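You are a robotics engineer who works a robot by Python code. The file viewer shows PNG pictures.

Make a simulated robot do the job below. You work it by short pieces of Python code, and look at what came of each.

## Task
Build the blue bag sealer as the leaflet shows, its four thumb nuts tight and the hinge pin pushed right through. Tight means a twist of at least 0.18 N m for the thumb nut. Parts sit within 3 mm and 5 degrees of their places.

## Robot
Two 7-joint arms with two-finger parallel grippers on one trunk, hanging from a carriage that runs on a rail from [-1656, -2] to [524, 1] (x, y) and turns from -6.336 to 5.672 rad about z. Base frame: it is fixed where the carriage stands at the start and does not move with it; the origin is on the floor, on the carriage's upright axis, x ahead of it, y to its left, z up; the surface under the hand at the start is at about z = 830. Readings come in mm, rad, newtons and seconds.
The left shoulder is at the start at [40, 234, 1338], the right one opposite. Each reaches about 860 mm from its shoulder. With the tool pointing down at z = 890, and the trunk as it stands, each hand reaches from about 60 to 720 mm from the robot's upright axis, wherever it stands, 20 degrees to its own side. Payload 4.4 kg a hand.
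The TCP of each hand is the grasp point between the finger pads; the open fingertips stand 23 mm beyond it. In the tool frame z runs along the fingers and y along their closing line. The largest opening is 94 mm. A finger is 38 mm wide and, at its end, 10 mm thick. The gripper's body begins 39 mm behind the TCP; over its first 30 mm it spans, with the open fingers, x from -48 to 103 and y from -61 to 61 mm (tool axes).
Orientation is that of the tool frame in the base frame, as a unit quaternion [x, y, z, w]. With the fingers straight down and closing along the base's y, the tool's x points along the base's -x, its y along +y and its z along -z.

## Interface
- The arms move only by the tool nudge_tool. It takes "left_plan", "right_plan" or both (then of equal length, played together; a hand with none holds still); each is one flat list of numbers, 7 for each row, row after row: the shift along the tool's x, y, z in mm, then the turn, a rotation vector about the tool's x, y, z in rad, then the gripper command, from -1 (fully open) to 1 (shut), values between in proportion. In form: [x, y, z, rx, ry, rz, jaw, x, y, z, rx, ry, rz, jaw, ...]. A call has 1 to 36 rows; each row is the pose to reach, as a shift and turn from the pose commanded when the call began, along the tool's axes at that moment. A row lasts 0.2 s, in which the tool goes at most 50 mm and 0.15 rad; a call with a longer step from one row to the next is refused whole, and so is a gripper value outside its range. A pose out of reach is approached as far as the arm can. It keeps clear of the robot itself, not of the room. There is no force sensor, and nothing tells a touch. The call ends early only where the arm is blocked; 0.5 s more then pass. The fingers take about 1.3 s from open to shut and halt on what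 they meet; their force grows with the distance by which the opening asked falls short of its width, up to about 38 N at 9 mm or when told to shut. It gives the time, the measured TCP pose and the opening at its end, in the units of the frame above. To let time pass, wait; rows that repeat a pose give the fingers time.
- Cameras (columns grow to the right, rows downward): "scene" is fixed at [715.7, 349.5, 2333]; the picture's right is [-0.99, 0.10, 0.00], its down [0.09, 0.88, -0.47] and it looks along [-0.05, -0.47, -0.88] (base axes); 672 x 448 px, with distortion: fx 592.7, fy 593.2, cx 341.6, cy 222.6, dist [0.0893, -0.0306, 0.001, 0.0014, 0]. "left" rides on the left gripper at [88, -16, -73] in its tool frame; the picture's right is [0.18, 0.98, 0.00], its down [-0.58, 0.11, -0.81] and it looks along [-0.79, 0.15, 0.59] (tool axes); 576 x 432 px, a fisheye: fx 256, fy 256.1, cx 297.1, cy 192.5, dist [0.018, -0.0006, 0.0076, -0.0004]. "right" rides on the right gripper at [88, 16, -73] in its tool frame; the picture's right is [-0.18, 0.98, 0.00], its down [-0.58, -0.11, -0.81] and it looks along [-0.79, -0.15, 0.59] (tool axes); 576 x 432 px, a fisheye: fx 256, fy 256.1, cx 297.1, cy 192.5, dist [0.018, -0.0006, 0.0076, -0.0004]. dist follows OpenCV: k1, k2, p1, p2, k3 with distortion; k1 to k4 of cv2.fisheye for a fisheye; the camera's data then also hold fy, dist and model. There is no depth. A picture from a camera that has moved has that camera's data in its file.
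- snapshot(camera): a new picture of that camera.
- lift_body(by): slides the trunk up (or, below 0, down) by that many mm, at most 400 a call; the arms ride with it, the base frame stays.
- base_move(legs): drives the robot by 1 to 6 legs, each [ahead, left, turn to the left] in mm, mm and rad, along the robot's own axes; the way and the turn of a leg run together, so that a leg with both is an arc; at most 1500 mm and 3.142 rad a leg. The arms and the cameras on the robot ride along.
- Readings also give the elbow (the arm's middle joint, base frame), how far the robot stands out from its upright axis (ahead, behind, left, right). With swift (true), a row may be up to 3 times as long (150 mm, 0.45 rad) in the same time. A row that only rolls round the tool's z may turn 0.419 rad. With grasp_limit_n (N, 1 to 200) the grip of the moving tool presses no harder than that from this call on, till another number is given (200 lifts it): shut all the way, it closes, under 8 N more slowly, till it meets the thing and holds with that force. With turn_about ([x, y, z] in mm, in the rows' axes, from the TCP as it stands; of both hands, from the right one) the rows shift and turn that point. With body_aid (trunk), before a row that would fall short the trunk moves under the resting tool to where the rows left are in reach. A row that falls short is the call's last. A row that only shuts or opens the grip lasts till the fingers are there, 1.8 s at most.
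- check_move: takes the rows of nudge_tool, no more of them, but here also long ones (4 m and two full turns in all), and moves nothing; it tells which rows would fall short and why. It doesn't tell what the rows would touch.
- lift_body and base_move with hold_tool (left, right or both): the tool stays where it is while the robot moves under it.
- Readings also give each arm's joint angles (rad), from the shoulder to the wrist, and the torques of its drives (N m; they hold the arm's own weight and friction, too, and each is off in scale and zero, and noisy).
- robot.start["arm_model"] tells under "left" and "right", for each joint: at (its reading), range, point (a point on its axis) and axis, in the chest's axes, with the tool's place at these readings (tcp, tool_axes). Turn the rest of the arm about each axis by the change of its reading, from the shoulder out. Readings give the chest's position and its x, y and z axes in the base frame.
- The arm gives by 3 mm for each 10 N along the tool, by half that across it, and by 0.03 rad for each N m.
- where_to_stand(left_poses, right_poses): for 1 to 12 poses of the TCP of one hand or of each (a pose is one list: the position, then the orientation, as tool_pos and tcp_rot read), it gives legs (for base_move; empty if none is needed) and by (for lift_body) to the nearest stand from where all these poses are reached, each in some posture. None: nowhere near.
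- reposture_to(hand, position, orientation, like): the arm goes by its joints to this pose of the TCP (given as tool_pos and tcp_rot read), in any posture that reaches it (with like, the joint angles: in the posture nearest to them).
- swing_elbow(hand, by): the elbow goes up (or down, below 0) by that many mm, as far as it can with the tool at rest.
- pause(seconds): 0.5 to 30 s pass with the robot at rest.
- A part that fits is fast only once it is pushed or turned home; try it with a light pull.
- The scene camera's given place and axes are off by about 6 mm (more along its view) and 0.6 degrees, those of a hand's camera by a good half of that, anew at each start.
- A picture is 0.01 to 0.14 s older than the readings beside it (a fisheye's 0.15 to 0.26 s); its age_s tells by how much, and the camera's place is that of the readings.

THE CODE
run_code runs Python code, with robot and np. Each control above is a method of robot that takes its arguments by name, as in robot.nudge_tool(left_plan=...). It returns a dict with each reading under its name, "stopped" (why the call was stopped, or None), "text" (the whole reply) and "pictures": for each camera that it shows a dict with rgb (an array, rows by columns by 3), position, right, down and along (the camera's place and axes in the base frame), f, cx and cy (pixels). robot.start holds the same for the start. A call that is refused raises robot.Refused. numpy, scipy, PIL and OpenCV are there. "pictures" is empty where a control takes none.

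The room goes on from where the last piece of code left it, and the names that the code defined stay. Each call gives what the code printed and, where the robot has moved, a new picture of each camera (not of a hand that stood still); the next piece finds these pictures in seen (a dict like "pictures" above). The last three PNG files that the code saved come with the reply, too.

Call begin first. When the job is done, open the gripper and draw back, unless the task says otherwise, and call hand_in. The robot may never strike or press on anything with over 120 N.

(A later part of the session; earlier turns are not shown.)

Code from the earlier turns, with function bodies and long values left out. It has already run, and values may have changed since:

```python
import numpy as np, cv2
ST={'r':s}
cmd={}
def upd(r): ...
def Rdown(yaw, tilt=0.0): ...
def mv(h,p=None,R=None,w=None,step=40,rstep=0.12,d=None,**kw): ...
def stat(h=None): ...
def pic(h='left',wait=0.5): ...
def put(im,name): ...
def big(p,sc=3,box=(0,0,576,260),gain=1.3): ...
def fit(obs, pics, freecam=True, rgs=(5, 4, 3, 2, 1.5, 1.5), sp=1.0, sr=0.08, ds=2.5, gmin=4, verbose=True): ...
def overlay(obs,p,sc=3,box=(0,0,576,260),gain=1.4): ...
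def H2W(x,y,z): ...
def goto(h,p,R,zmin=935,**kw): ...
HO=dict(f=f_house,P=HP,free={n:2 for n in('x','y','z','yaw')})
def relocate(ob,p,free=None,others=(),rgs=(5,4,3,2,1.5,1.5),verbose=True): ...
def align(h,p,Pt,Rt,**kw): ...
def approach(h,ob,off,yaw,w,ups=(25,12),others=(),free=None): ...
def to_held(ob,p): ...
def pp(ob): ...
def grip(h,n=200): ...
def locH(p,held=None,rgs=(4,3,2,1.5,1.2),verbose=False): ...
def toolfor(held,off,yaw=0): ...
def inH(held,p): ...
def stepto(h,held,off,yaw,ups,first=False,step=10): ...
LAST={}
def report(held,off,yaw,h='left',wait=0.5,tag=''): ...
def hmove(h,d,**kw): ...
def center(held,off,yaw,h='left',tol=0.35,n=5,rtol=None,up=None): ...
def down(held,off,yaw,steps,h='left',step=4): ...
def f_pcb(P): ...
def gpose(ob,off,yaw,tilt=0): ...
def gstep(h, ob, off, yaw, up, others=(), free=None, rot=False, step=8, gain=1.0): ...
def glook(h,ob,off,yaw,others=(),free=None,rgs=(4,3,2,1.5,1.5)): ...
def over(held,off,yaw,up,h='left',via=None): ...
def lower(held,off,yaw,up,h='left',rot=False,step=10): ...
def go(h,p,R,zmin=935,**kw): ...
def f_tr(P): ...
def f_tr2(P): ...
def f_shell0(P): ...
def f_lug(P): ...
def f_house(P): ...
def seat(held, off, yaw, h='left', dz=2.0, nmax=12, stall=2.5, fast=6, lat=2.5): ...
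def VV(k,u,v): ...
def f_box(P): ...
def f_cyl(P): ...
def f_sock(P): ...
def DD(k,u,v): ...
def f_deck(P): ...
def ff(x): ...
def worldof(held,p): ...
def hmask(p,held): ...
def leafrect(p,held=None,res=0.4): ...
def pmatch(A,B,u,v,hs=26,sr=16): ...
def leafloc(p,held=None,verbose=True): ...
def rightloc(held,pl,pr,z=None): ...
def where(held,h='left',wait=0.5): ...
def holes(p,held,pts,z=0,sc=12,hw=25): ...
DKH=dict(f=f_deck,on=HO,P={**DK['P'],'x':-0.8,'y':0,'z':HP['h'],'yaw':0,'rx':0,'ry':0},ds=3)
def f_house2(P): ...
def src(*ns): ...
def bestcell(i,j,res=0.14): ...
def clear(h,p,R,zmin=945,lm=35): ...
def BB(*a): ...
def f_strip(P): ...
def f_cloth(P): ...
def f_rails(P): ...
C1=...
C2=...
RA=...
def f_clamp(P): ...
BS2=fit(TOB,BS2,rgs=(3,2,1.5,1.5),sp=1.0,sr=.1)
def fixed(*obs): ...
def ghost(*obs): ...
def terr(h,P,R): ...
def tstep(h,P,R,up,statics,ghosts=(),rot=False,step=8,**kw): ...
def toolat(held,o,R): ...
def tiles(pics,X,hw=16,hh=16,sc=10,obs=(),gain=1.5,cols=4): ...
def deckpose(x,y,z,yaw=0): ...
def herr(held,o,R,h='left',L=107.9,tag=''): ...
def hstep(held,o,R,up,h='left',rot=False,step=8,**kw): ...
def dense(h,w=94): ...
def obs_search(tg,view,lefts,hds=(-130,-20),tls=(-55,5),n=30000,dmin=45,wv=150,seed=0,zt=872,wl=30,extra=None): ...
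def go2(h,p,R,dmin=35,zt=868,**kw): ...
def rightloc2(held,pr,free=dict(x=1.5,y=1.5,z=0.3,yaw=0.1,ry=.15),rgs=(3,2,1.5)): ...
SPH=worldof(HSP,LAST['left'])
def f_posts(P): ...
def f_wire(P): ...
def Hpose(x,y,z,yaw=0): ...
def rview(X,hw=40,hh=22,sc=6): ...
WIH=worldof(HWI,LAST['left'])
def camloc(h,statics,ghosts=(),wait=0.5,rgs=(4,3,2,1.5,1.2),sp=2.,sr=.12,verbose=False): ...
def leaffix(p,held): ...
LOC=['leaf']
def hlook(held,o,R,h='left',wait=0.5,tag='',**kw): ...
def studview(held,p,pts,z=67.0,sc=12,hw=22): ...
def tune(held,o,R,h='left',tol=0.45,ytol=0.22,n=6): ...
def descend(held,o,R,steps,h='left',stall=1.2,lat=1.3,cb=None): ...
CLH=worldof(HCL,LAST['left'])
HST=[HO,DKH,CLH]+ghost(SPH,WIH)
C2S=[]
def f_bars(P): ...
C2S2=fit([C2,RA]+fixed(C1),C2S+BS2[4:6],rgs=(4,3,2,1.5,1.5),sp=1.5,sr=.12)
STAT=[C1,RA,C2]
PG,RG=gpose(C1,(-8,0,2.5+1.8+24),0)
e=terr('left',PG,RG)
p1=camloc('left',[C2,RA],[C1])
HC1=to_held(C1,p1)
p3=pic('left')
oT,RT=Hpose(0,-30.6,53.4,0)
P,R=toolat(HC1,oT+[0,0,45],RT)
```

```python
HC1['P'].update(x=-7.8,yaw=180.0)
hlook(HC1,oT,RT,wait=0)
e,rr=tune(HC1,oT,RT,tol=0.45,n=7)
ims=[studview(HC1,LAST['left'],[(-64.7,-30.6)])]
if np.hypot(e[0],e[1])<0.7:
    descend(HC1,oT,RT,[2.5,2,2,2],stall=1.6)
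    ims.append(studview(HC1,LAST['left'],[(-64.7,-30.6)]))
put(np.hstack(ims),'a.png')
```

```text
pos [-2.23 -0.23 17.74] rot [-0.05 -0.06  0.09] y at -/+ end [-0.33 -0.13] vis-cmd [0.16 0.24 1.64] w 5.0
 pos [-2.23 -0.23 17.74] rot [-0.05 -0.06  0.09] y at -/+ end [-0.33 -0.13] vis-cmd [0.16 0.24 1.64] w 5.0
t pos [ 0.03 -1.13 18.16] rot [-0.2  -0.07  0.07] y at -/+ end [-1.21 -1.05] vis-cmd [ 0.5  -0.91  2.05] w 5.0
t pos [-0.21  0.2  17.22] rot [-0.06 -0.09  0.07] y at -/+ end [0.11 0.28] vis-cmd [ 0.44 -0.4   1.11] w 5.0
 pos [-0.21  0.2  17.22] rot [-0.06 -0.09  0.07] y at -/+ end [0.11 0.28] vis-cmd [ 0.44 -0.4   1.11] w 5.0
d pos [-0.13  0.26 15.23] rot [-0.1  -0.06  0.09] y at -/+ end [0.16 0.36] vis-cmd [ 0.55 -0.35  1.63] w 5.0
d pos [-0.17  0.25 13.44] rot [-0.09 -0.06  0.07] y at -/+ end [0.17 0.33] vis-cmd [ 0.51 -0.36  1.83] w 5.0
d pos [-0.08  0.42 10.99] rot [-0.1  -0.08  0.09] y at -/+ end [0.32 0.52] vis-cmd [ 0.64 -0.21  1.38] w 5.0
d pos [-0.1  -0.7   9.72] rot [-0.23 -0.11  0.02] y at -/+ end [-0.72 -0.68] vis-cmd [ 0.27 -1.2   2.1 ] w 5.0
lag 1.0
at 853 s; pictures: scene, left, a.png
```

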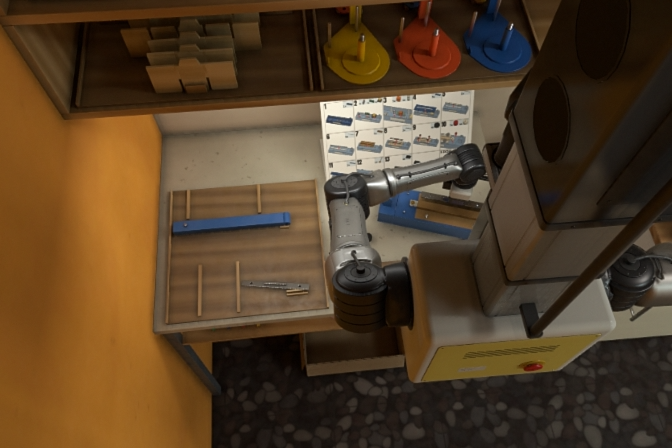

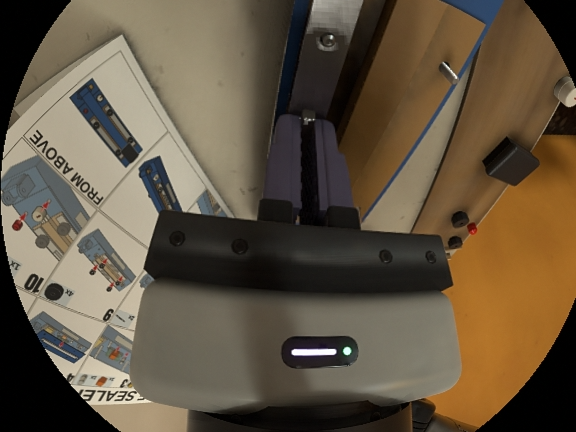

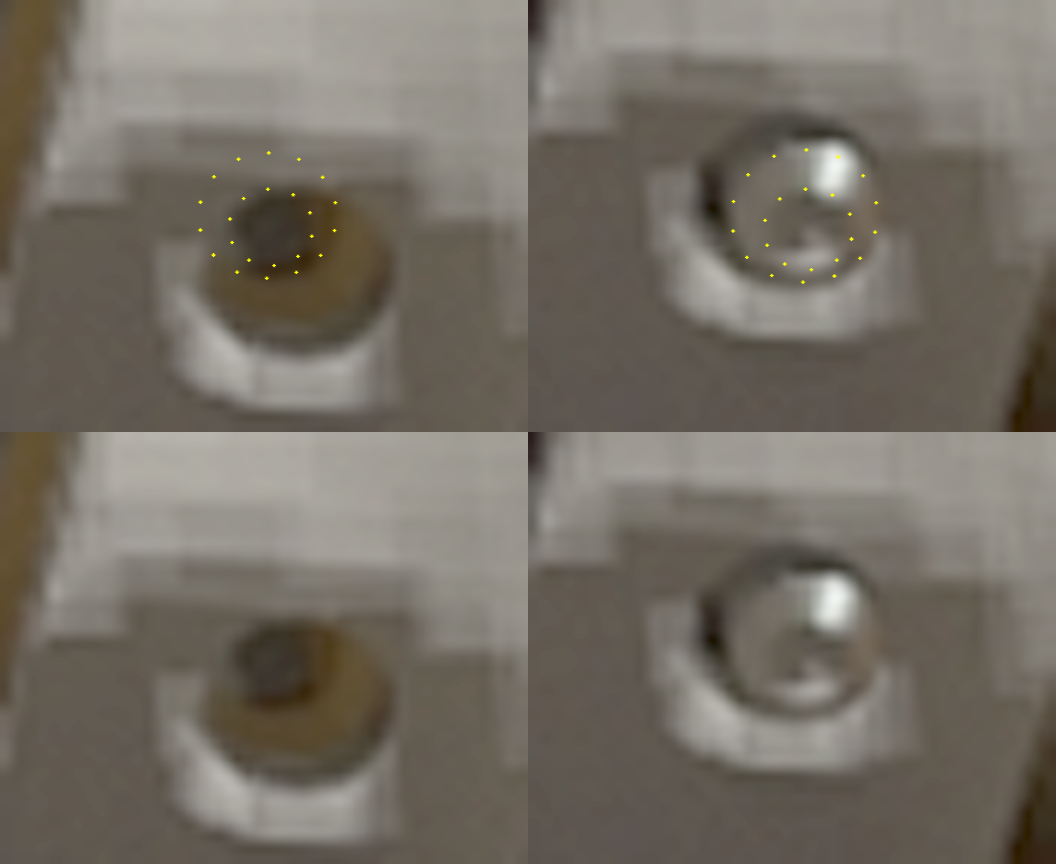

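```python
e,lag=descend(HC1,oT,RT,[2.5,2.5,2,1.5,1.2,1.2,1.2],stall=1.3)
if e[2]<1.5:
    C1H=worldof(HC1,LAST['left']); C1H['P'].update(rx=0,ry=0)
    mv('left',d=[0,0,1.0]); mv('left',w=13); upd(robot.pause(seconds=0.6)); mv('left',d=[0,0,14],step=4); mv('left',d=[0,0,40],step=12)
    mv('left',w=50); p=camloc('left',HST,[C1H]); relocate(C1H,p,dict(x=1,y=1,z=1,yaw=.5,ry=.3),rgs=(3,2,1.5))
    put(overlay([C1H],p,3,(120,0,520,230)),'a.png')
```

```text
pos [-0.1  -0.7   9.72] rot [-0.23 -0.11  0.02] y at -/+ end [-0.72 -0.68] vis-cmd [ 0.27 -1.2   2.1 ] w 5.0
d pos [-0.07 -0.62  7.38] rot [-0.28 -0.11  0.03] y at -/+ end [-0.65 -0.59] vis-cmd [ 0.34 -1.11  2.27] w 5.0
d pos [ 0.17 -0.41  4.72] rot [-0.25 -0.08  0.03] y at -/+ end [-0.45 -0.38] vis-cmd [ 0.64 -1.01  2.11] w 5.0
d pos [-0.07 -0.05  2.65] rot [-0.23 -0.11  0.02] y at -/+ end [-0.07 -0.02] vis-cmd [ 0.51 -0.59  2.04] w 5.0
d pos [0.03 0.08 1.17] rot [-0.21 -0.1   0.04] y at -/+ end [0.03 0.12] vis-cmd [ 0.65 -0.52  2.06] w 5.0
d pos [ 0.07  0.39 -0.3 ] rot [-0.2  -0.08  0.05] y at -/+ end [0.33 0.45] vis-cmd [ 0.78 -0.24  1.79] w 5.0
d pos [ 0.13  0.55 -0.96] rot [-0.14 -0.2   0.1 ] y at -/+ end [0.44 0.67] vis-cmd [ 0.83 -0.12  2.31] w 5.0
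d pos [ 0.19  0.5  -0.89] rot [-0.16 -0.19  0.1 ] y at -/+ end [0.38 0.62] vis-cmd [ 0.88 -0.18  3.59] w 5.0
lag 1.5
fit n=208 med=0.38 x=0.99(0.30) y=-29.94(0.07) z=51.27(0.45) yaw=0.20(0.06) ry=-0.16(0.22)
at 866 s; pictures: scene, left, a.png
```

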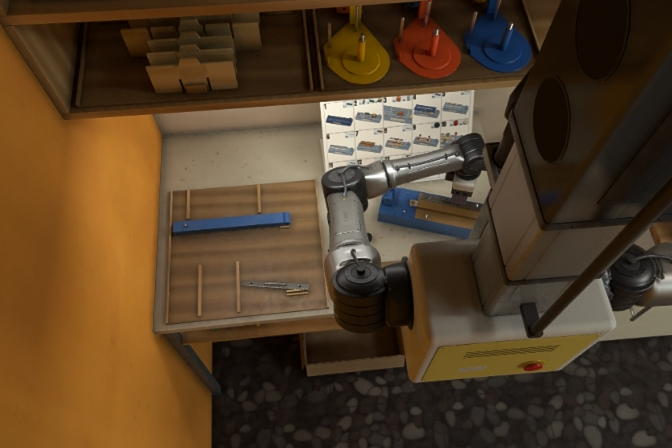

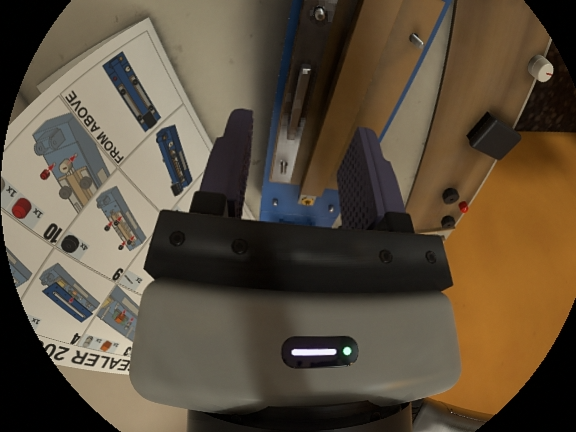

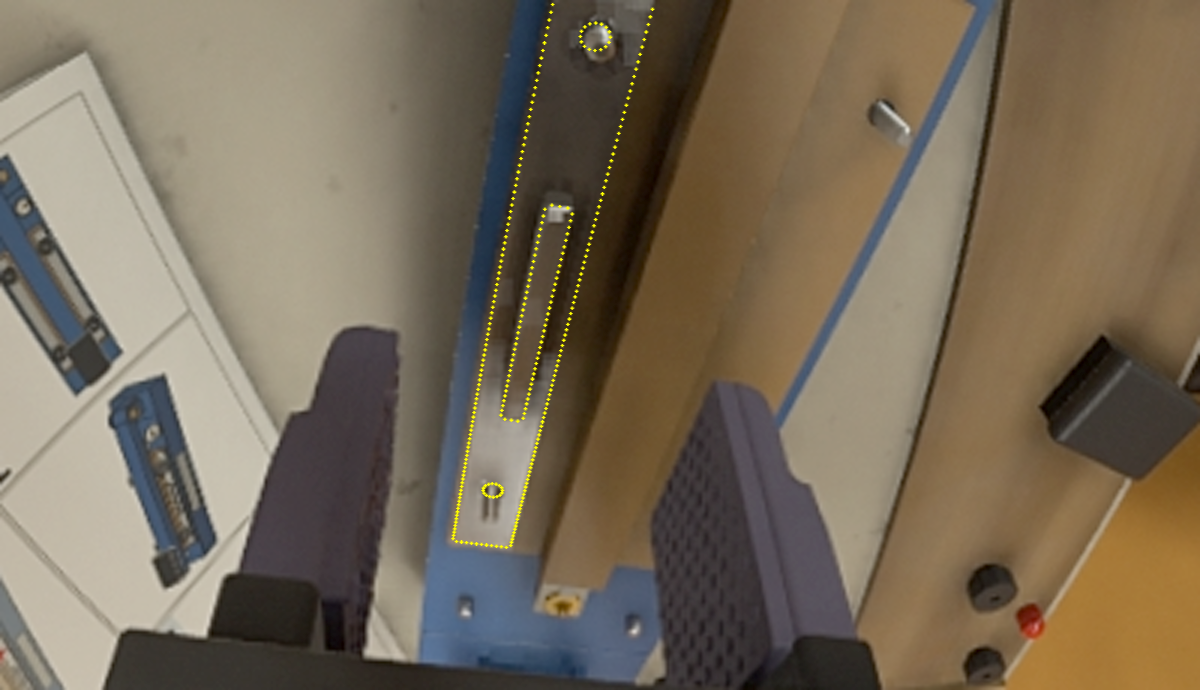

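```python
C1H['P'].update(x=0.3,y=-30.1,z=52.5,yaw=0.1,ry=0); C1H['free']={}
HST=[HO,DKH,CLH]+ghost(SPH,WIH,C1H)
go('left',(600,-330,1010),Rdown(-20),zmin=925); mv('left',w=16)
C2['tilted']=True; C2['free']={}
PG,RG=gpose(C2,(-6,0,2.5+1.8+24),0); print(PG,RG[:,2])
go('left',PG-RG[:,2]*50+[-30,0,30],RG,zmin=875); go('left',PG-RG[:,2]*45,RG,zmin=868)
STAT=[C2,RA]
camloc('left',STAT); terr('left',PG,RG)
tstep('left',PG,RG,22,STAT,rot=True); tstep('left',PG,RG,11,STAT,step=6)
put(overlay(STAT,LAST['left'],3,(120,0,480,230)),'b.png')
```

```text
[ 809.98 -275.68  866.69] [ 0.01  0.23 -0.97]
tool err (x,y,up) [-1.2   3.19 46.67] rot [ 0.42  0.25 -0.2 ] vis-meas [-0.47 -1.57 -0.29] meas-cmd [ 1.05 -2.08  1.17]
tool err (x,y,up) [-0.4  -0.55 20.82] rot [-0.13 -0.19  0.27] vis-meas [-1.22 -1.32 -0.02] meas-cmd [ 2.31 -1.61 -0.15]
tool err (x,y,up) [ 0.44 -0.06 13.39] rot [-0.15 -0.23  0.21] vis-meas [-0.56 -2.56  0.67] meas-cmd [ 1.21 -0.77  1.52]
at 875 s; pictures: scene, left, b.png
```

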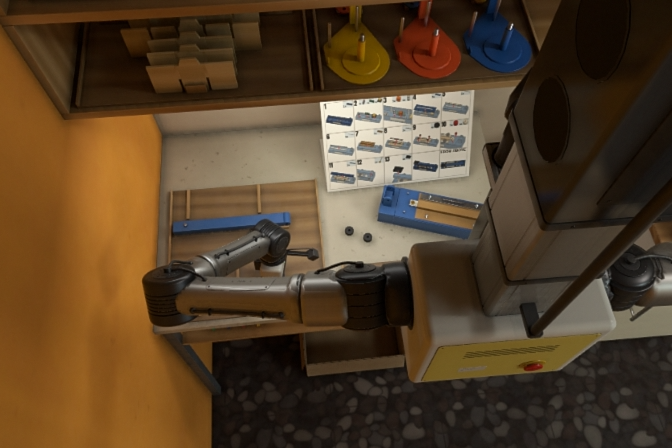

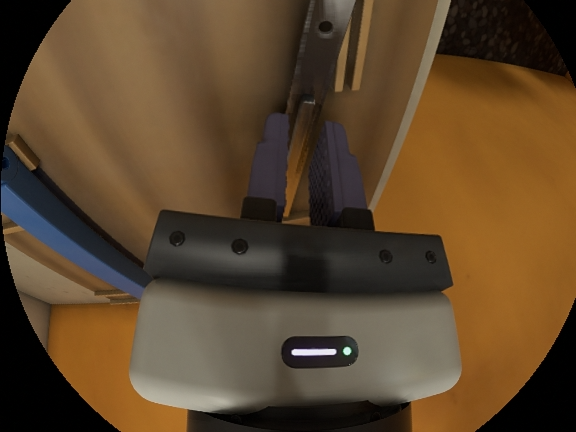

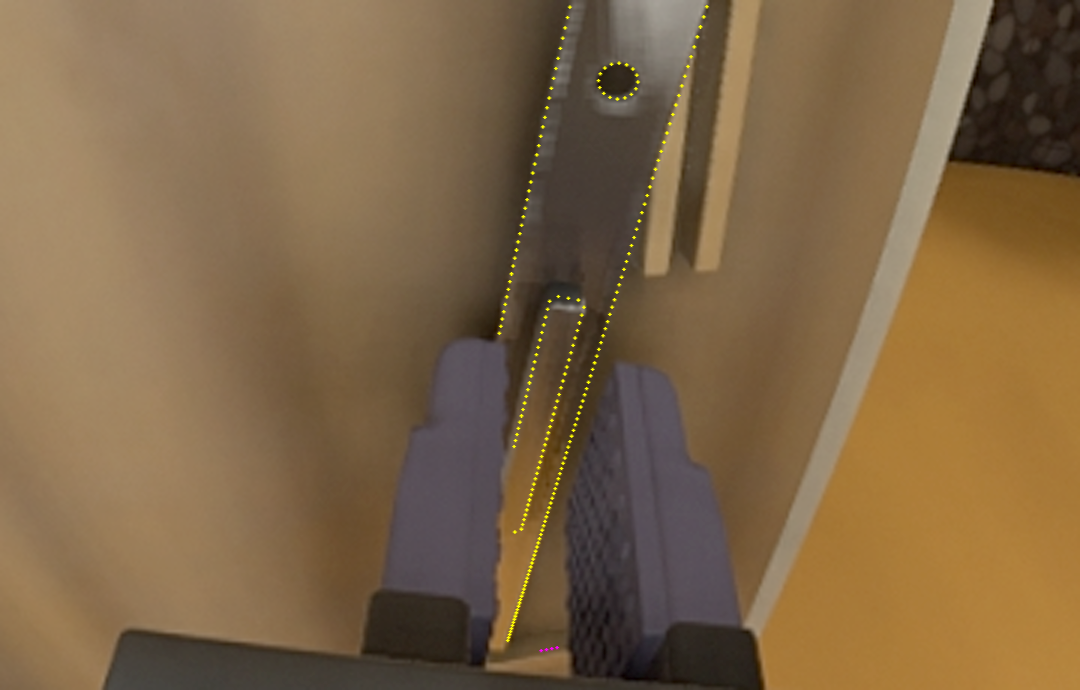

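```python
mv('left',d=RG[:,2]*7,step=3); camloc('left',STAT,sp=1.0); e=terr('left',PG,RG)
im1=overlay(STAT,LAST['left'],4,(240,0,380,200))
mv('left',d=RG[:,2]*3.5,step=3); camloc('left',STAT,sp=1.0); e=terr('left',PG,RG)
put(np.hstack([im1,overlay(STAT,LAST['left'],4,(240,0,380,200))]),'a.png')
```

```text
tool err (x,y,up) [1.19 0.34 5.77] rot [-0.18 -0.21  0.15] vis-meas [ 0.2  -0.99  0.98] meas-cmd [-0.35 -2.45  0.54]
tool err (x,y,up) [0.71 0.31 1.15] rot [-0.12 -0.12  0.09] vis-meas [-0.88 -0.8  -0.63] meas-cmd [ 1.21 -2.44  1.05]
at 877 s; pictures: scene, left, a.png
```

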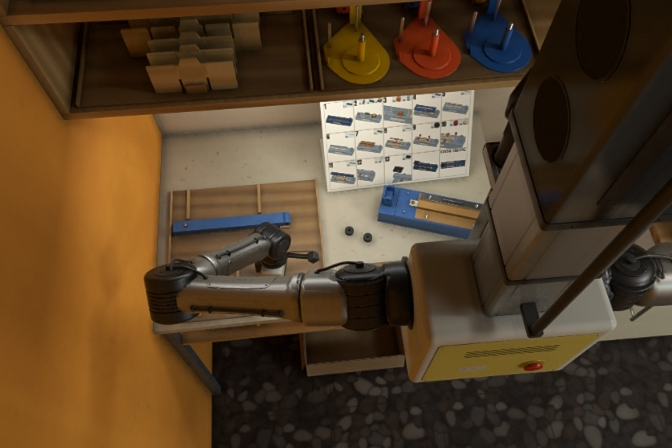

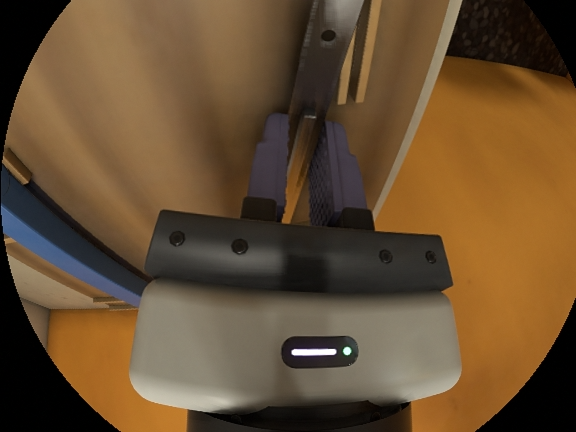

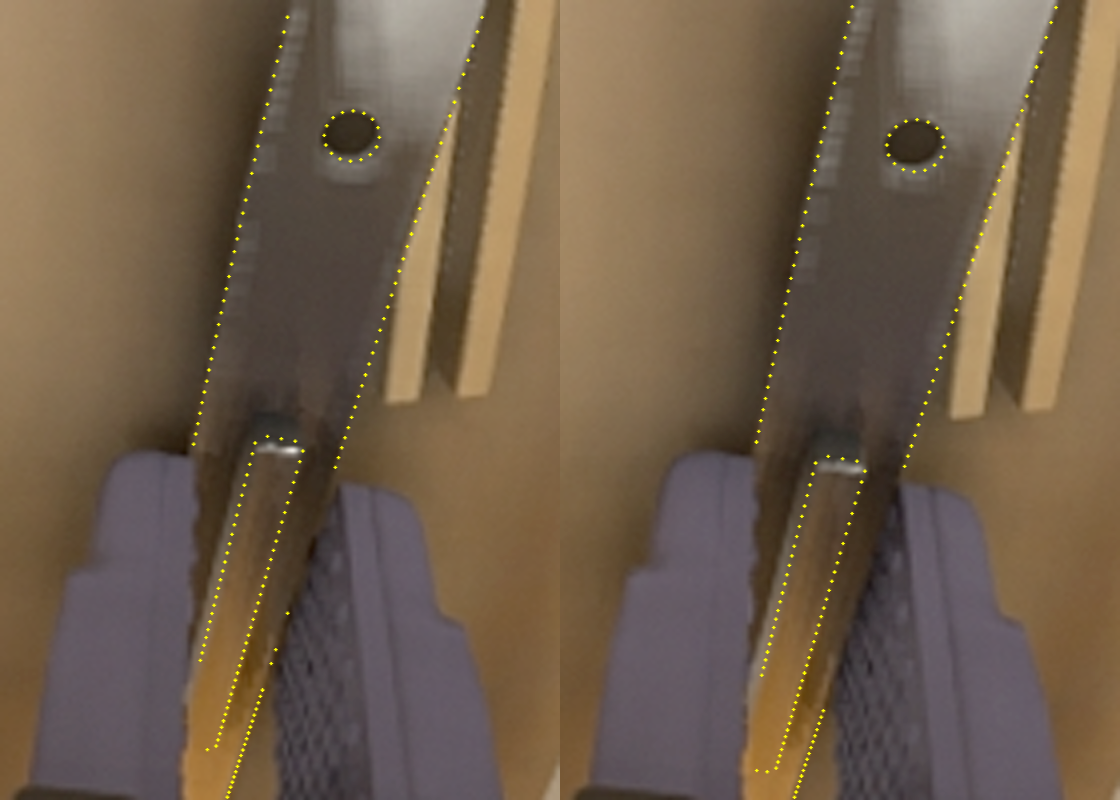

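```python
HC2=to_held(C2,LAST['left'])
grip('left',200)
mv('left',d=[0,0,8],step=3); mv('left',d=[0,0,40],step=10); p2=pic('left')
mv('left',cmd['left'][0]+[0,-30,30],Rdown(-10)); p3=pic('left'); print(ST['r']['left_width'])
HC2['P'].update(y=0,yaw=180,rx=0); print(pp(HC2))
for p in (p2,p3):
    X=dict(HC2,P=dict(HC2['P'])); relocate(X,p,dict(x=1,y=.5,z=1,yaw=.3,rx=.3,ry=.4),rgs=(3,2,1.5))
put(np.hstack([overlay([X],p,4,(240,0,380,200)) for p in(p2,p3)]+[overlay([HC1],p3,4,(240,0,380,200))]),'a.png')
```

```text
width 5.1
5.1
{'x': -6.65, 'y': 0.0, 'z': -29.47, 'yaw': 180.0, 'rx': 0.0, 'ry': 0.12}
fit n=55 med=0.34 x=-6.72(0.24) y=-0.32(0.17) z=-29.66(0.54) yaw=180.06(0.16) rx=-0.02(0.30) ry=0.01(0.37)
fit n=55 med=0.42 x=-7.26(0.26) y=-0.35(0.16) z=-29.72(0.56) yaw=180.12(0.16) rx=-0.03(0.30) ry=-0.08(0.37)
at 883 s; pictures: scene, left, a.png
```

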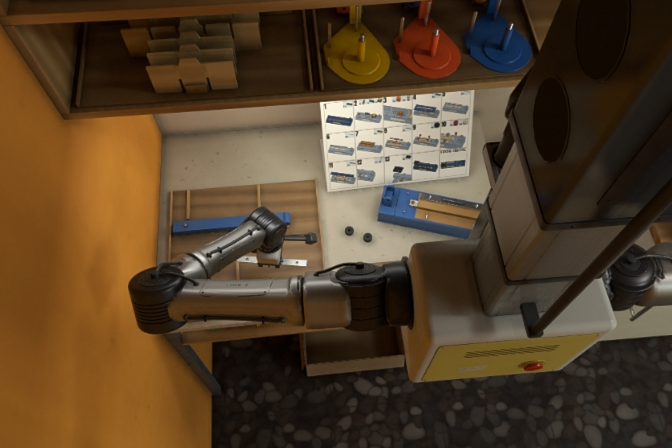

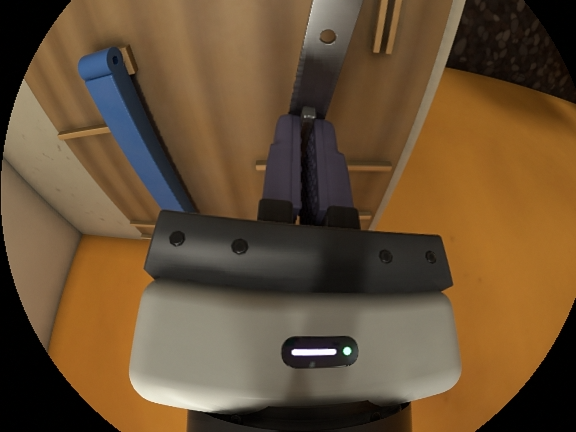

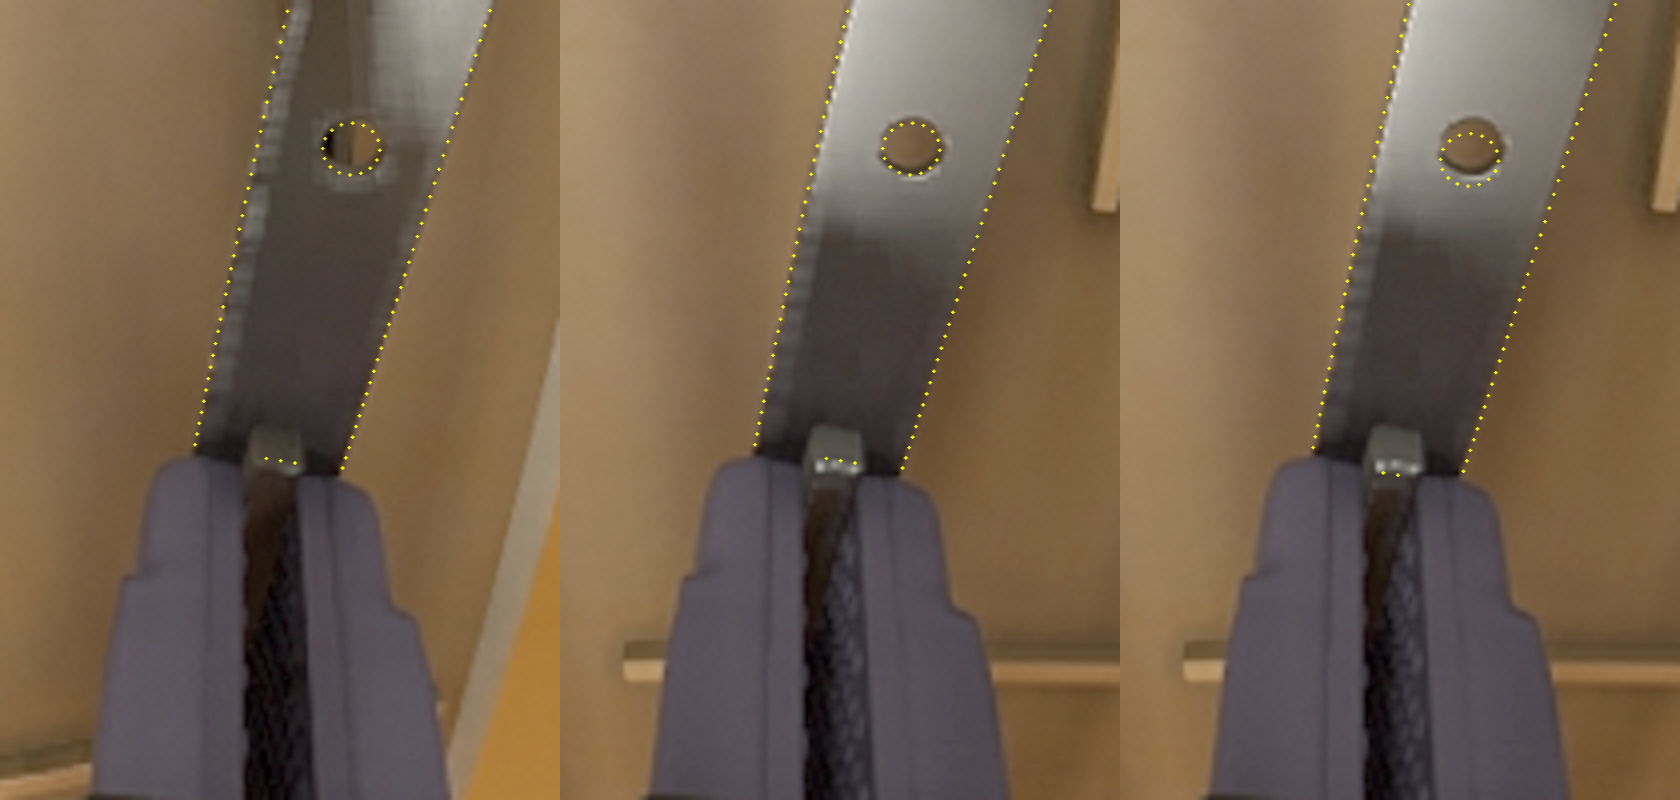

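```python
HC2['P'].update(x=-6.5,y=0.03,z=-27.7,yaw=180.03,rx=0,ry=0)
oT,RT=Hpose(0,30.6,52.5,0)
go('left',(700,-320,1010),Rdown(-10),zmin=900)
P,R=toolat(HC2,oT+[0,0,45],RT)
go('left',P+[60,0,45],R); go('left',P,R,zmin=915)
hlook(HC2,oT,RT,verbose=True); hstep(HC2,oT,RT,28,rot=True); hstep(HC2,oT,RT,18.5)
e,rr=tune(HC2,oT,RT,tol=0.45,n=7)
put(overlay(HST+[HC2],LAST['left'],3,(120,0,520,230)),'b.png')
put(studview(HC2,LAST['left'],[(-64.7,-30.6),(-64.7,30.6)]),'c.png')
```

```text
fit n=273 med=0.18 
 pos [-0.51 -0.47 47.94] rot [0.28 0.36 0.2 ] y at -/+ end [-0.69 -0.24] vis-cmd [-0.52 -0.48  2.98] w 5.1
to28 pos [-0.15 -0.35 27.46] rot [-0.04 -0.28  0.18] y at -/+ end [-0.55 -0.15] vis-cmd [-0.9  -0.73  2.41] w 5.1
to18.5 pos [ 0.02 -0.45 18.52] rot [-0.02 -0.22  0.1 ] y at -/+ end [-0.56 -0.34] vis-cmd [-1.13 -1.13  2.4 ] w 5.1
 pos [ 0.02 -0.45 18.52] rot [-0.02 -0.22  0.1 ] y at -/+ end [-0.56 -0.34] vis-cmd [-1.13 -1.13  2.4 ] w 5.1
t pos [ 0.15 -0.46 18.51] rot [-0.03 -0.22  0.09] y at -/+ end [-0.56 -0.35] vis-cmd [-1.09 -1.48  2.4 ] w 5.1
t pos [ 0.9   0.92 18.48] rot [ 0.01 -0.25  0.15] y at -/+ end [0.75 1.1 ] vis-cmd [ 0.03 -0.76  2.36] w 5.1
t pos [-0.23  0.69 18.96] rot [-0.04 -0.27  0.17] y at -/+ end [0.5  0.87] vis-cmd [-0.31 -0.19  2.84] w 5.1
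t pos [ 0.03 -0.31 18.03] rot [-0.12 -0.21  0.12] y at -/+ end [-0.44 -0.17] vis-cmd [-0.34 -0.68  1.91] w 5.1
at 894 s; pictures: scene, left, b.png, c.png
```

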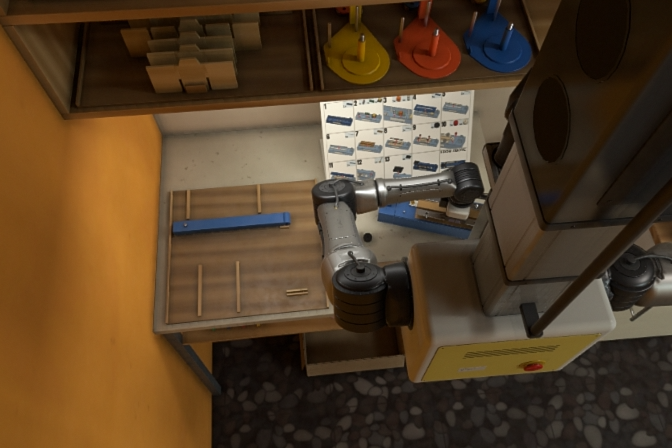

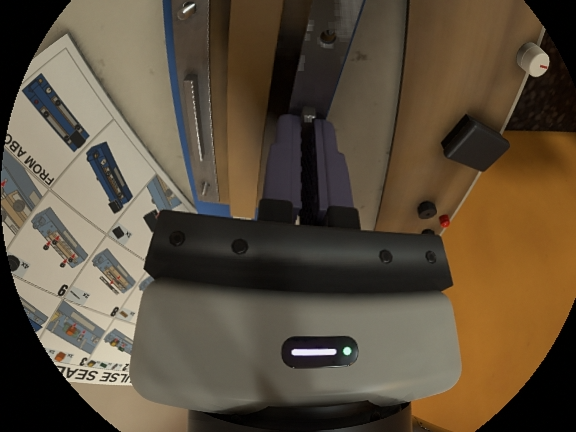

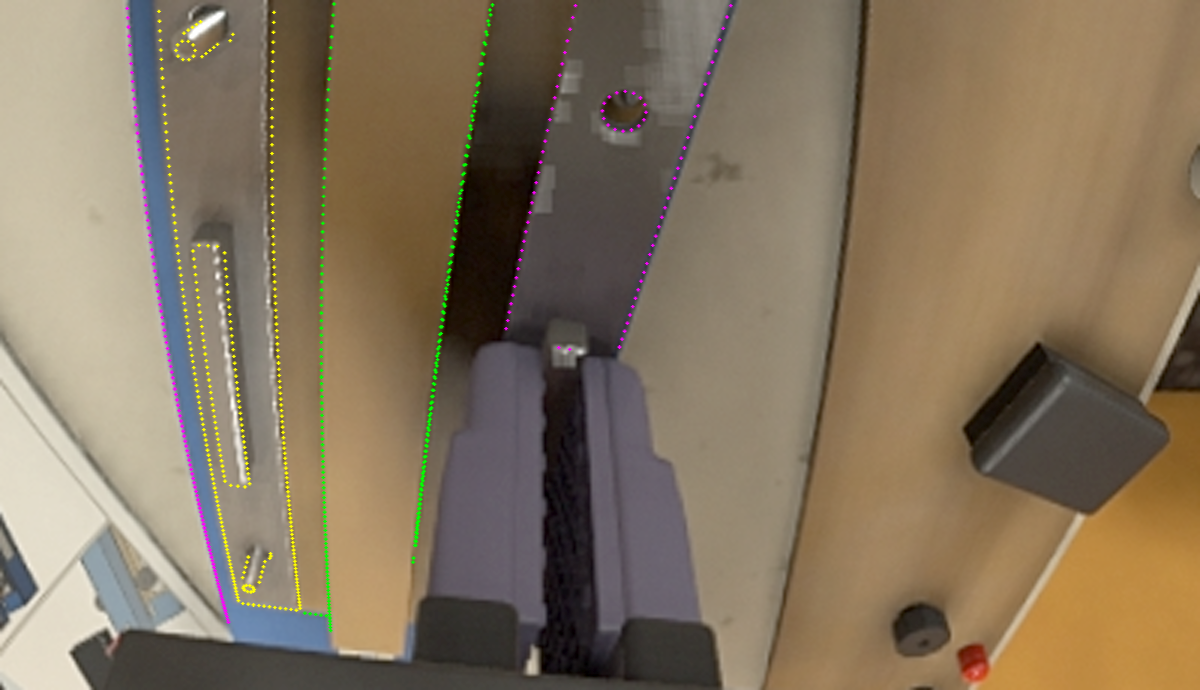

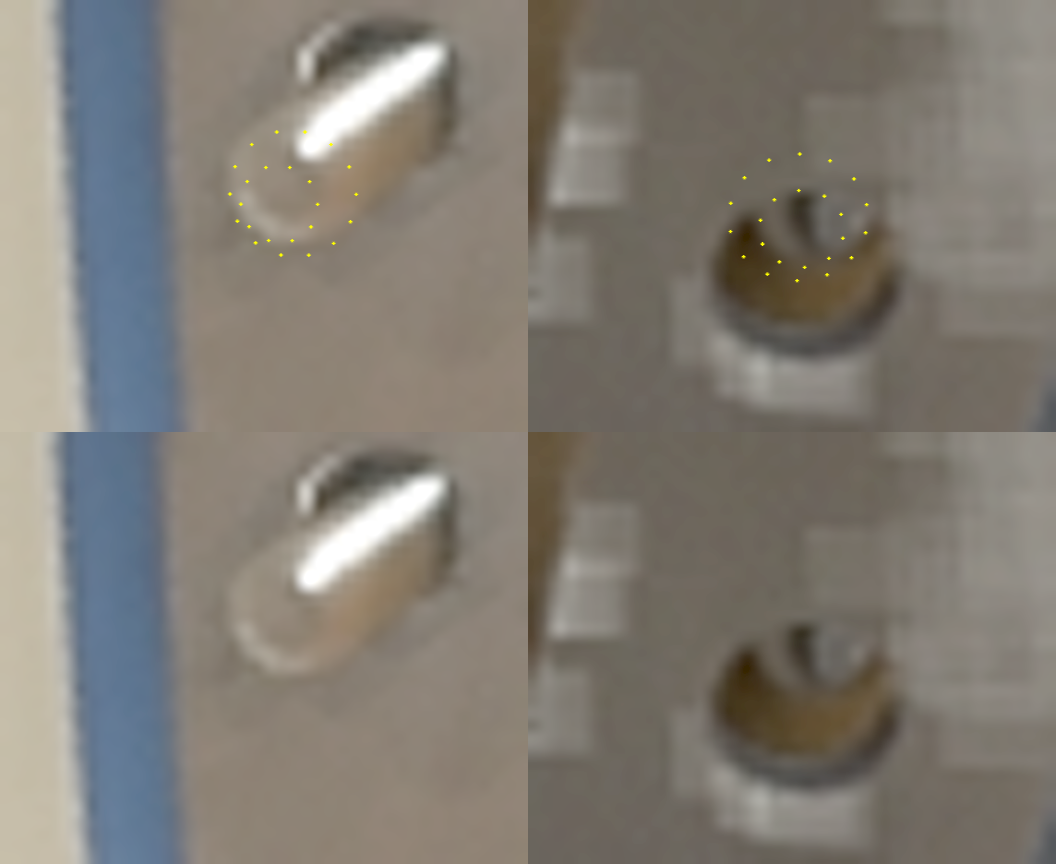

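```python
oT,RT=Hpose(-0.3,31.2,52.5,0)
mv('left',d=[0,0,-2],step=3); hlook(HC2,oT,RT)
e,rr=tune(HC2,oT,RT,tol=0.4,n=6)
ims=[studview(HC2,LAST['left'],[(-65.0,31.2)])]
if np.hypot(e[0],e[1])<0.7:
    descend(HC2,oT,RT,[2,2],stall=1.4)
    ims.append(studview(HC2,LAST['left'],[(-65.0,31.2)]))
put(np.hstack(ims),'a.png')
```

```text
pos [ 0.36 -0.83 15.62] rot [-0.03 -0.25  0.11] y at -/+ end [-0.96 -0.7 ] vis-cmd [-0.32 -0.65  1.5 ] w 5.1
 pos [ 0.36 -0.83 15.62] rot [-0.03 -0.25  0.11] y at -/+ end [-0.96 -0.7 ] vis-cmd [-0.32 -0.65  1.5 ] w 5.1
t pos [ 0.38  0.21 15.29] rot [-0.01 -0.29  0.1 ] y at -/+ end [0.1  0.32] vis-cmd [ 0.07 -0.3   1.17] w 5.1
t pos [ 0.49  0.16 15.17] rot [-0.03 -0.3   0.1 ] y at -/+ end [0.05 0.27] vis-cmd [ 0.45 -0.32  1.05] w 5.1
t pos [-0.45  0.01 15.91] rot [-0.05 -0.26  0.13] y at -/+ end [-0.13  0.15] vis-cmd [-0.11 -0.16  1.79] w 5.1
t pos [ 0.24 -0.7  15.77] rot [ 0.01 -0.25  0.12] y at -/+ end [-0.84 -0.56] vis-cmd [ 0.02 -0.98  1.65] w 5.1
t pos [ 0.69 -0.72 15.53] rot [-0.06 -0.25  0.08] y at -/+ end [-0.81 -0.63] vis-cmd [ 0.46 -1.62  1.42] w 5.1
t pos [ 0.99  0.2  15.86] rot [-0.04 -0.16  0.09] y at -/+ end [0.1 0.3] vis-cmd [ 1.37 -1.49  1.75] w 5.1
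at 901 s; pictures: scene, a.png
```

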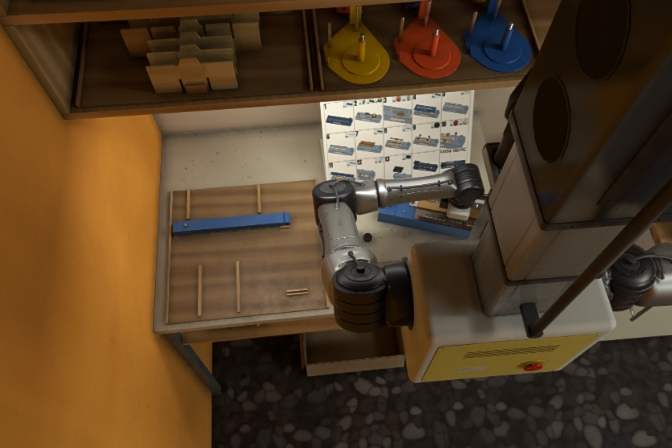

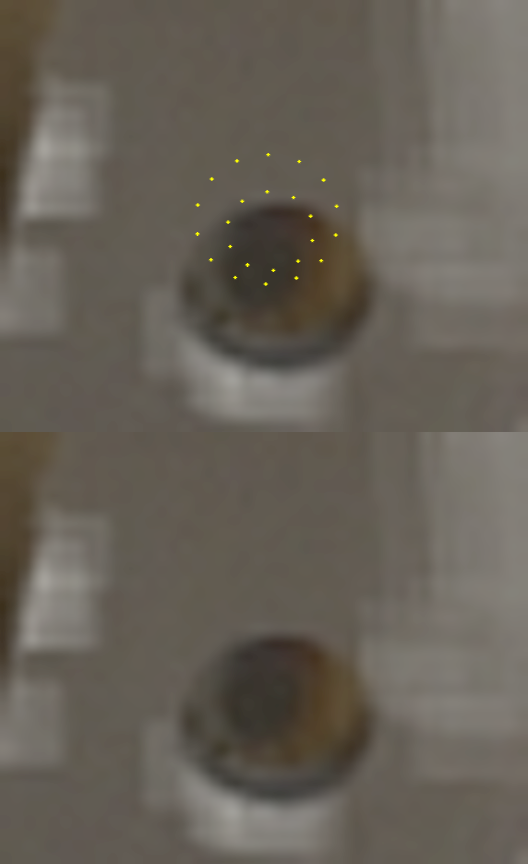

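```python
oT,RT=Hpose(0.4,31.2,52.5,0)
e,lag=descend(HC2,oT,RT,[2,2,2,2],stall=1.7)
put(studview(HC2,LAST['left'],[(-64.3,31.2)]),'a.png')
if e[2]<9.5:
    e,lag=descend(HC2,oT,RT,[2.5,2,1.5,1.2,1.2,1.2,1.2,1.2],stall=1.3,lat=1.8)
if e[2]<1.5:
    C2H=worldof(HC2,LAST['left']); C2H['P'].update(rx=0,ry=0)
    mv('left',d=[0,0,1.0]); mv('left',w=13); upd(robot.pause(seconds=0.6)); mv('left',d=[0,0,14],step=4); mv('left',d=[0,0,40],step=12)
    mv('left',w=70)
```

```text
pos [ 0.29  0.2  15.86] rot [-0.04 -0.16  0.09] y at -/+ end [0.1 0.3] vis-cmd [ 1.37 -1.49  1.75] w 5.1
d pos [-1.33  0.23 14.32] rot [-0.02 -0.21  0.09] y at -/+ end [0.13 0.33] vis-cmd [-0.19 -0.95  2.2 ] w 5.1
lag 0.46
at 902 s; pictures: scene, a.png
```

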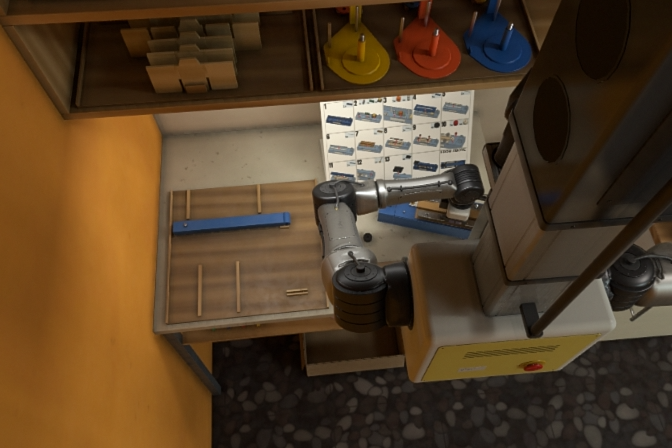

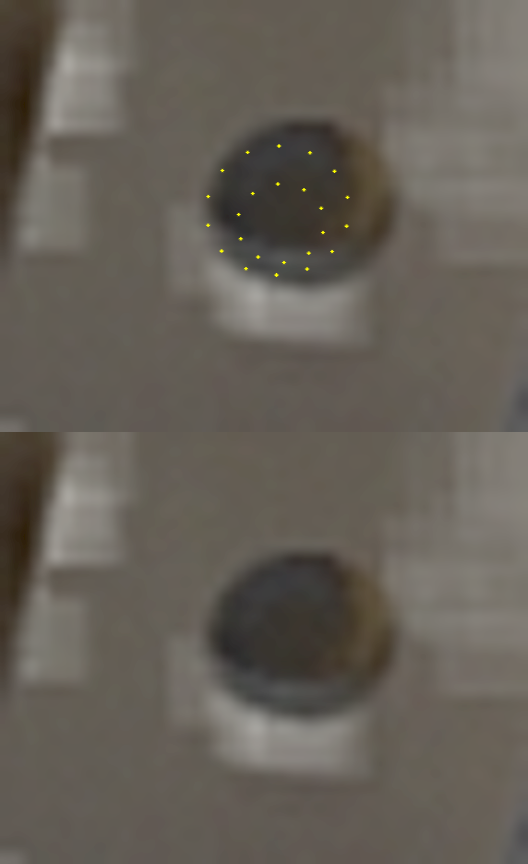

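```python
oT,RT=Hpose(0,30.9,52.5,0)
hmove('left',[0.3,-0.1,0])
e,lag=descend(HC2,oT,RT,[1.5,1.5,2,2],stall=1.6,lat=2.5)
put(studview(HC2,LAST['left'],[(-64.7,30.9)]),'a.png')
if e[2]<9.:
    e,lag=descend(HC2,oT,RT,[2.5,2,1.5,1.2,1.2,1.2,1.2],stall=1.4,lat=2.5)
if e[2]<1.5:
    C2H=worldof(HC2,LAST['left']); C2H['P'].update(rx=0,ry=0)
    mv('left',d=[0,0,1.0]); mv('left',w=13); upd(robot.pause(seconds=0.6)); mv('left',d=[0,0,14],step=4); mv('left',d=[0,0,40],step=12)
    mv('left',w=70)
```

```text
pos [-0.93  0.53 14.32] rot [-0.02 -0.21  0.09] y at -/+ end [0.43 0.63] vis-cmd [-0.44 -0.76  2.2 ] w 5.1
d pos [-0.99  0.72 12.99] rot [ 0.   -0.23  0.1 ] y at -/+ end [0.61 0.83] vis-cmd [-0.44 -0.57  2.37] w 5.1
d pos [-0.41  1.11 11.31] rot [ 0.   -0.26  0.14] y at -/+ end [0.95 1.26] vis-cmd [ 0.21 -0.39  2.19] w 5.1
d pos [0.   1.13 9.87] rot [ 0.   -0.24  0.08] y at -/+ end [1.03 1.22] vis-cmd [ 0.62 -0.5   2.75] w 5.1
d pos [-0.89  0.87  6.93] rot [-0.11 -0.23  0.06] y at -/+ end [0.81 0.94] vis-cmd [-0.28 -0.4   1.81] w 5.1
lag -0.39
 pos [-0.89  0.87  6.93] rot [-0.11 -0.23  0.06] y at -/+ end [0.81 0.94] vis-cmd [-0.28 -0.4   1.81] w 5.1
d pos [-0.91  0.88  4.49] rot [-0.1  -0.22  0.04] y at -/+ end [0.83 0.92] vis-cmd [-0.31 -0.4   1.88] w 5.1
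d pos [-0.87  0.87  2.11] rot [-0.15 -0.22  0.  ] y at -/+ end [0.87 0.88] vis-cmd [-0.26 -0.39  1.49] w 5.1
d pos [-0.93  0.9   0.76] rot [-0.24 -0.25 -0.03] y at -/+ end [0.93 0.87] vis-cmd [-0.3  -0.29  1.64] w 5.1
d pos [-0.87  0.88  0.67] rot [-0.2  -0.26 -0.03] y at -/+ end [0.91 0.85] vis-cmd [-0.26 -0.35  2.75] w 5.1
d pos [-0.84  0.88  0.63] rot [-0.19 -0.27 -0.04] y at -/+ end [0.92 0.83] vis-cmd [-0.24 -0.36  3.91] w 5.1
lag 2.11
at 916 s; pictures: scene, left, a.png
```

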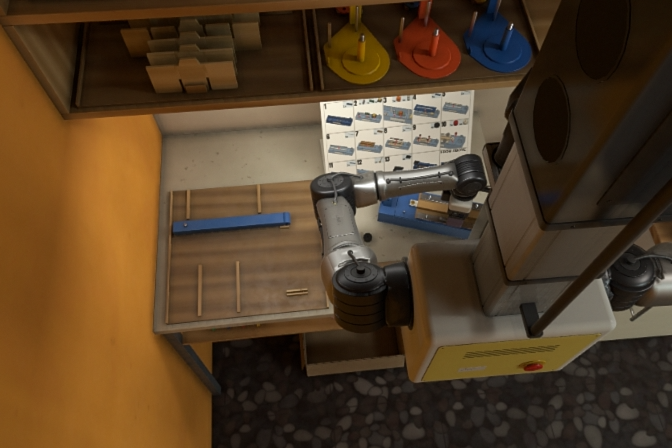

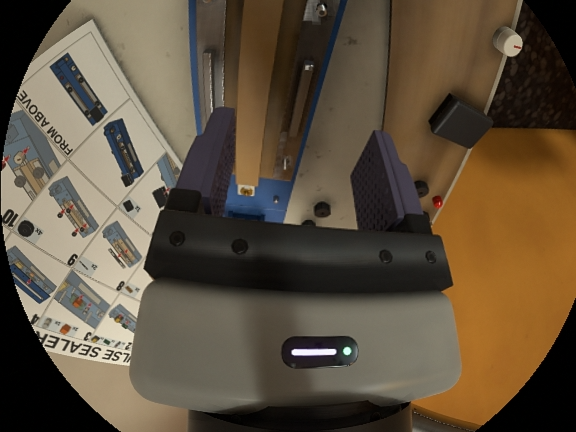

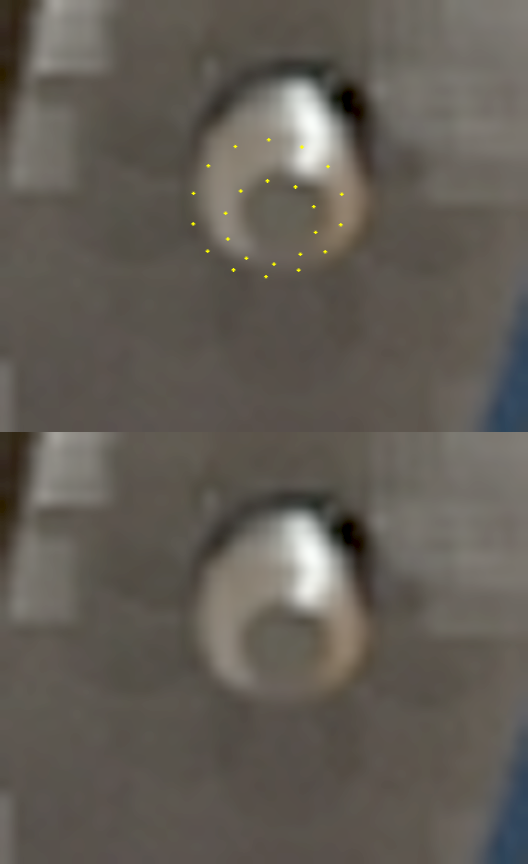

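```python
C2H['P'].update(x=-0.3,y=31.3,z=52.8,yaw=0); C2H['free']={}
mv('left',w=94); mv('left',d=[0,0,15])
VS=[]
for P,hd in [(H2W(-50,0,135),-18.5),(H2W(-50,15,135),-108),(H2W(60,15,138),-108),(H2W(90,0,140),-18.5)]:
    if goto('left',P,Rdown(hd),zmin=915): VS.append(pic('left'))
put(np.vstack([np.hstack([big(p,2,(100,0,480,200),1.5) for p in VS[i:i+2]]) for i in (0,2)]),'a.png')
NS=[]
go('left',(560,-380,990),Rdown(-60),zmin=935)
for P,hd in [((590,-400,900),-90),((600,-395,895),-30),((585,-400,900),-150),((560,-260,905),-90),((570,-240,900),-20)]:
    if goto('left',P,Rdown(hd),zmin=868): NS.append(pic('left')); stat('left')
put(np.vstack([np.hstack([big(p,2,(120,0,470,200),1.8) for p in NS[i:i+2]]) for i in (0,2) if len(NS)>i+1]),'b.png')
put(big(NS[-1],3,(120,0,470,200),1.8),'c.png')
```

```text
left p [ 591.7 -401.4  901.2] dp [ 1.7 -1.4  1.2] drot(deg,base) [0.41 0.24 0.  ] w 94.0 q [1.08, 0.82, -1.69, 2.0, 1.06, -1.3, 1.28] elb [876.0, -287.7, 1167.1]
left p [ 601.9 -396.5  896.2] dp [ 1.9 -1.5  1.2] drot(deg,base) [ 0.28  0.16 -0.13] w 94.0 q [0.93, 0.85, -1.52, 2.0, 1.0, -1.36, 2.26] elb [888.4, -260.7, 1142.4]
left p [ 586.1 -402.6  901.8] dp [ 1.1 -2.6  1.8] drot(deg,base) [ 0.36 -0.02 -0.09] w 94.0 q [1.2, 0.78, -1.85, 1.99, 1.1, -1.21, 0.29] elb [871.3, -308.3, 1193.7]
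left p [ 560.  -262.1  906.3] dp [ 0.  -2.1  1.3] drot(deg,base) [ 0.16  0.16 -0.16] w 94.0 q [0.9, 0.82, -1.74, 2.36, 0.78, -1.46, 1.62] elb [881.3, -258.0, 1126.0]
left p [ 572.4 -241.7  899.9] dp [ 2.4 -1.7 -0.1] drot(deg,base) [ 0.17  0.32 -0.15] w 94.0 q [0.63, 0.87, -1.49, 2.39, 0.69, -1.56, 2.73] elb [894.2, -200.8, 1091.0]
at 945 s; pictures: scene, left, a.png, b.png, c.png
```

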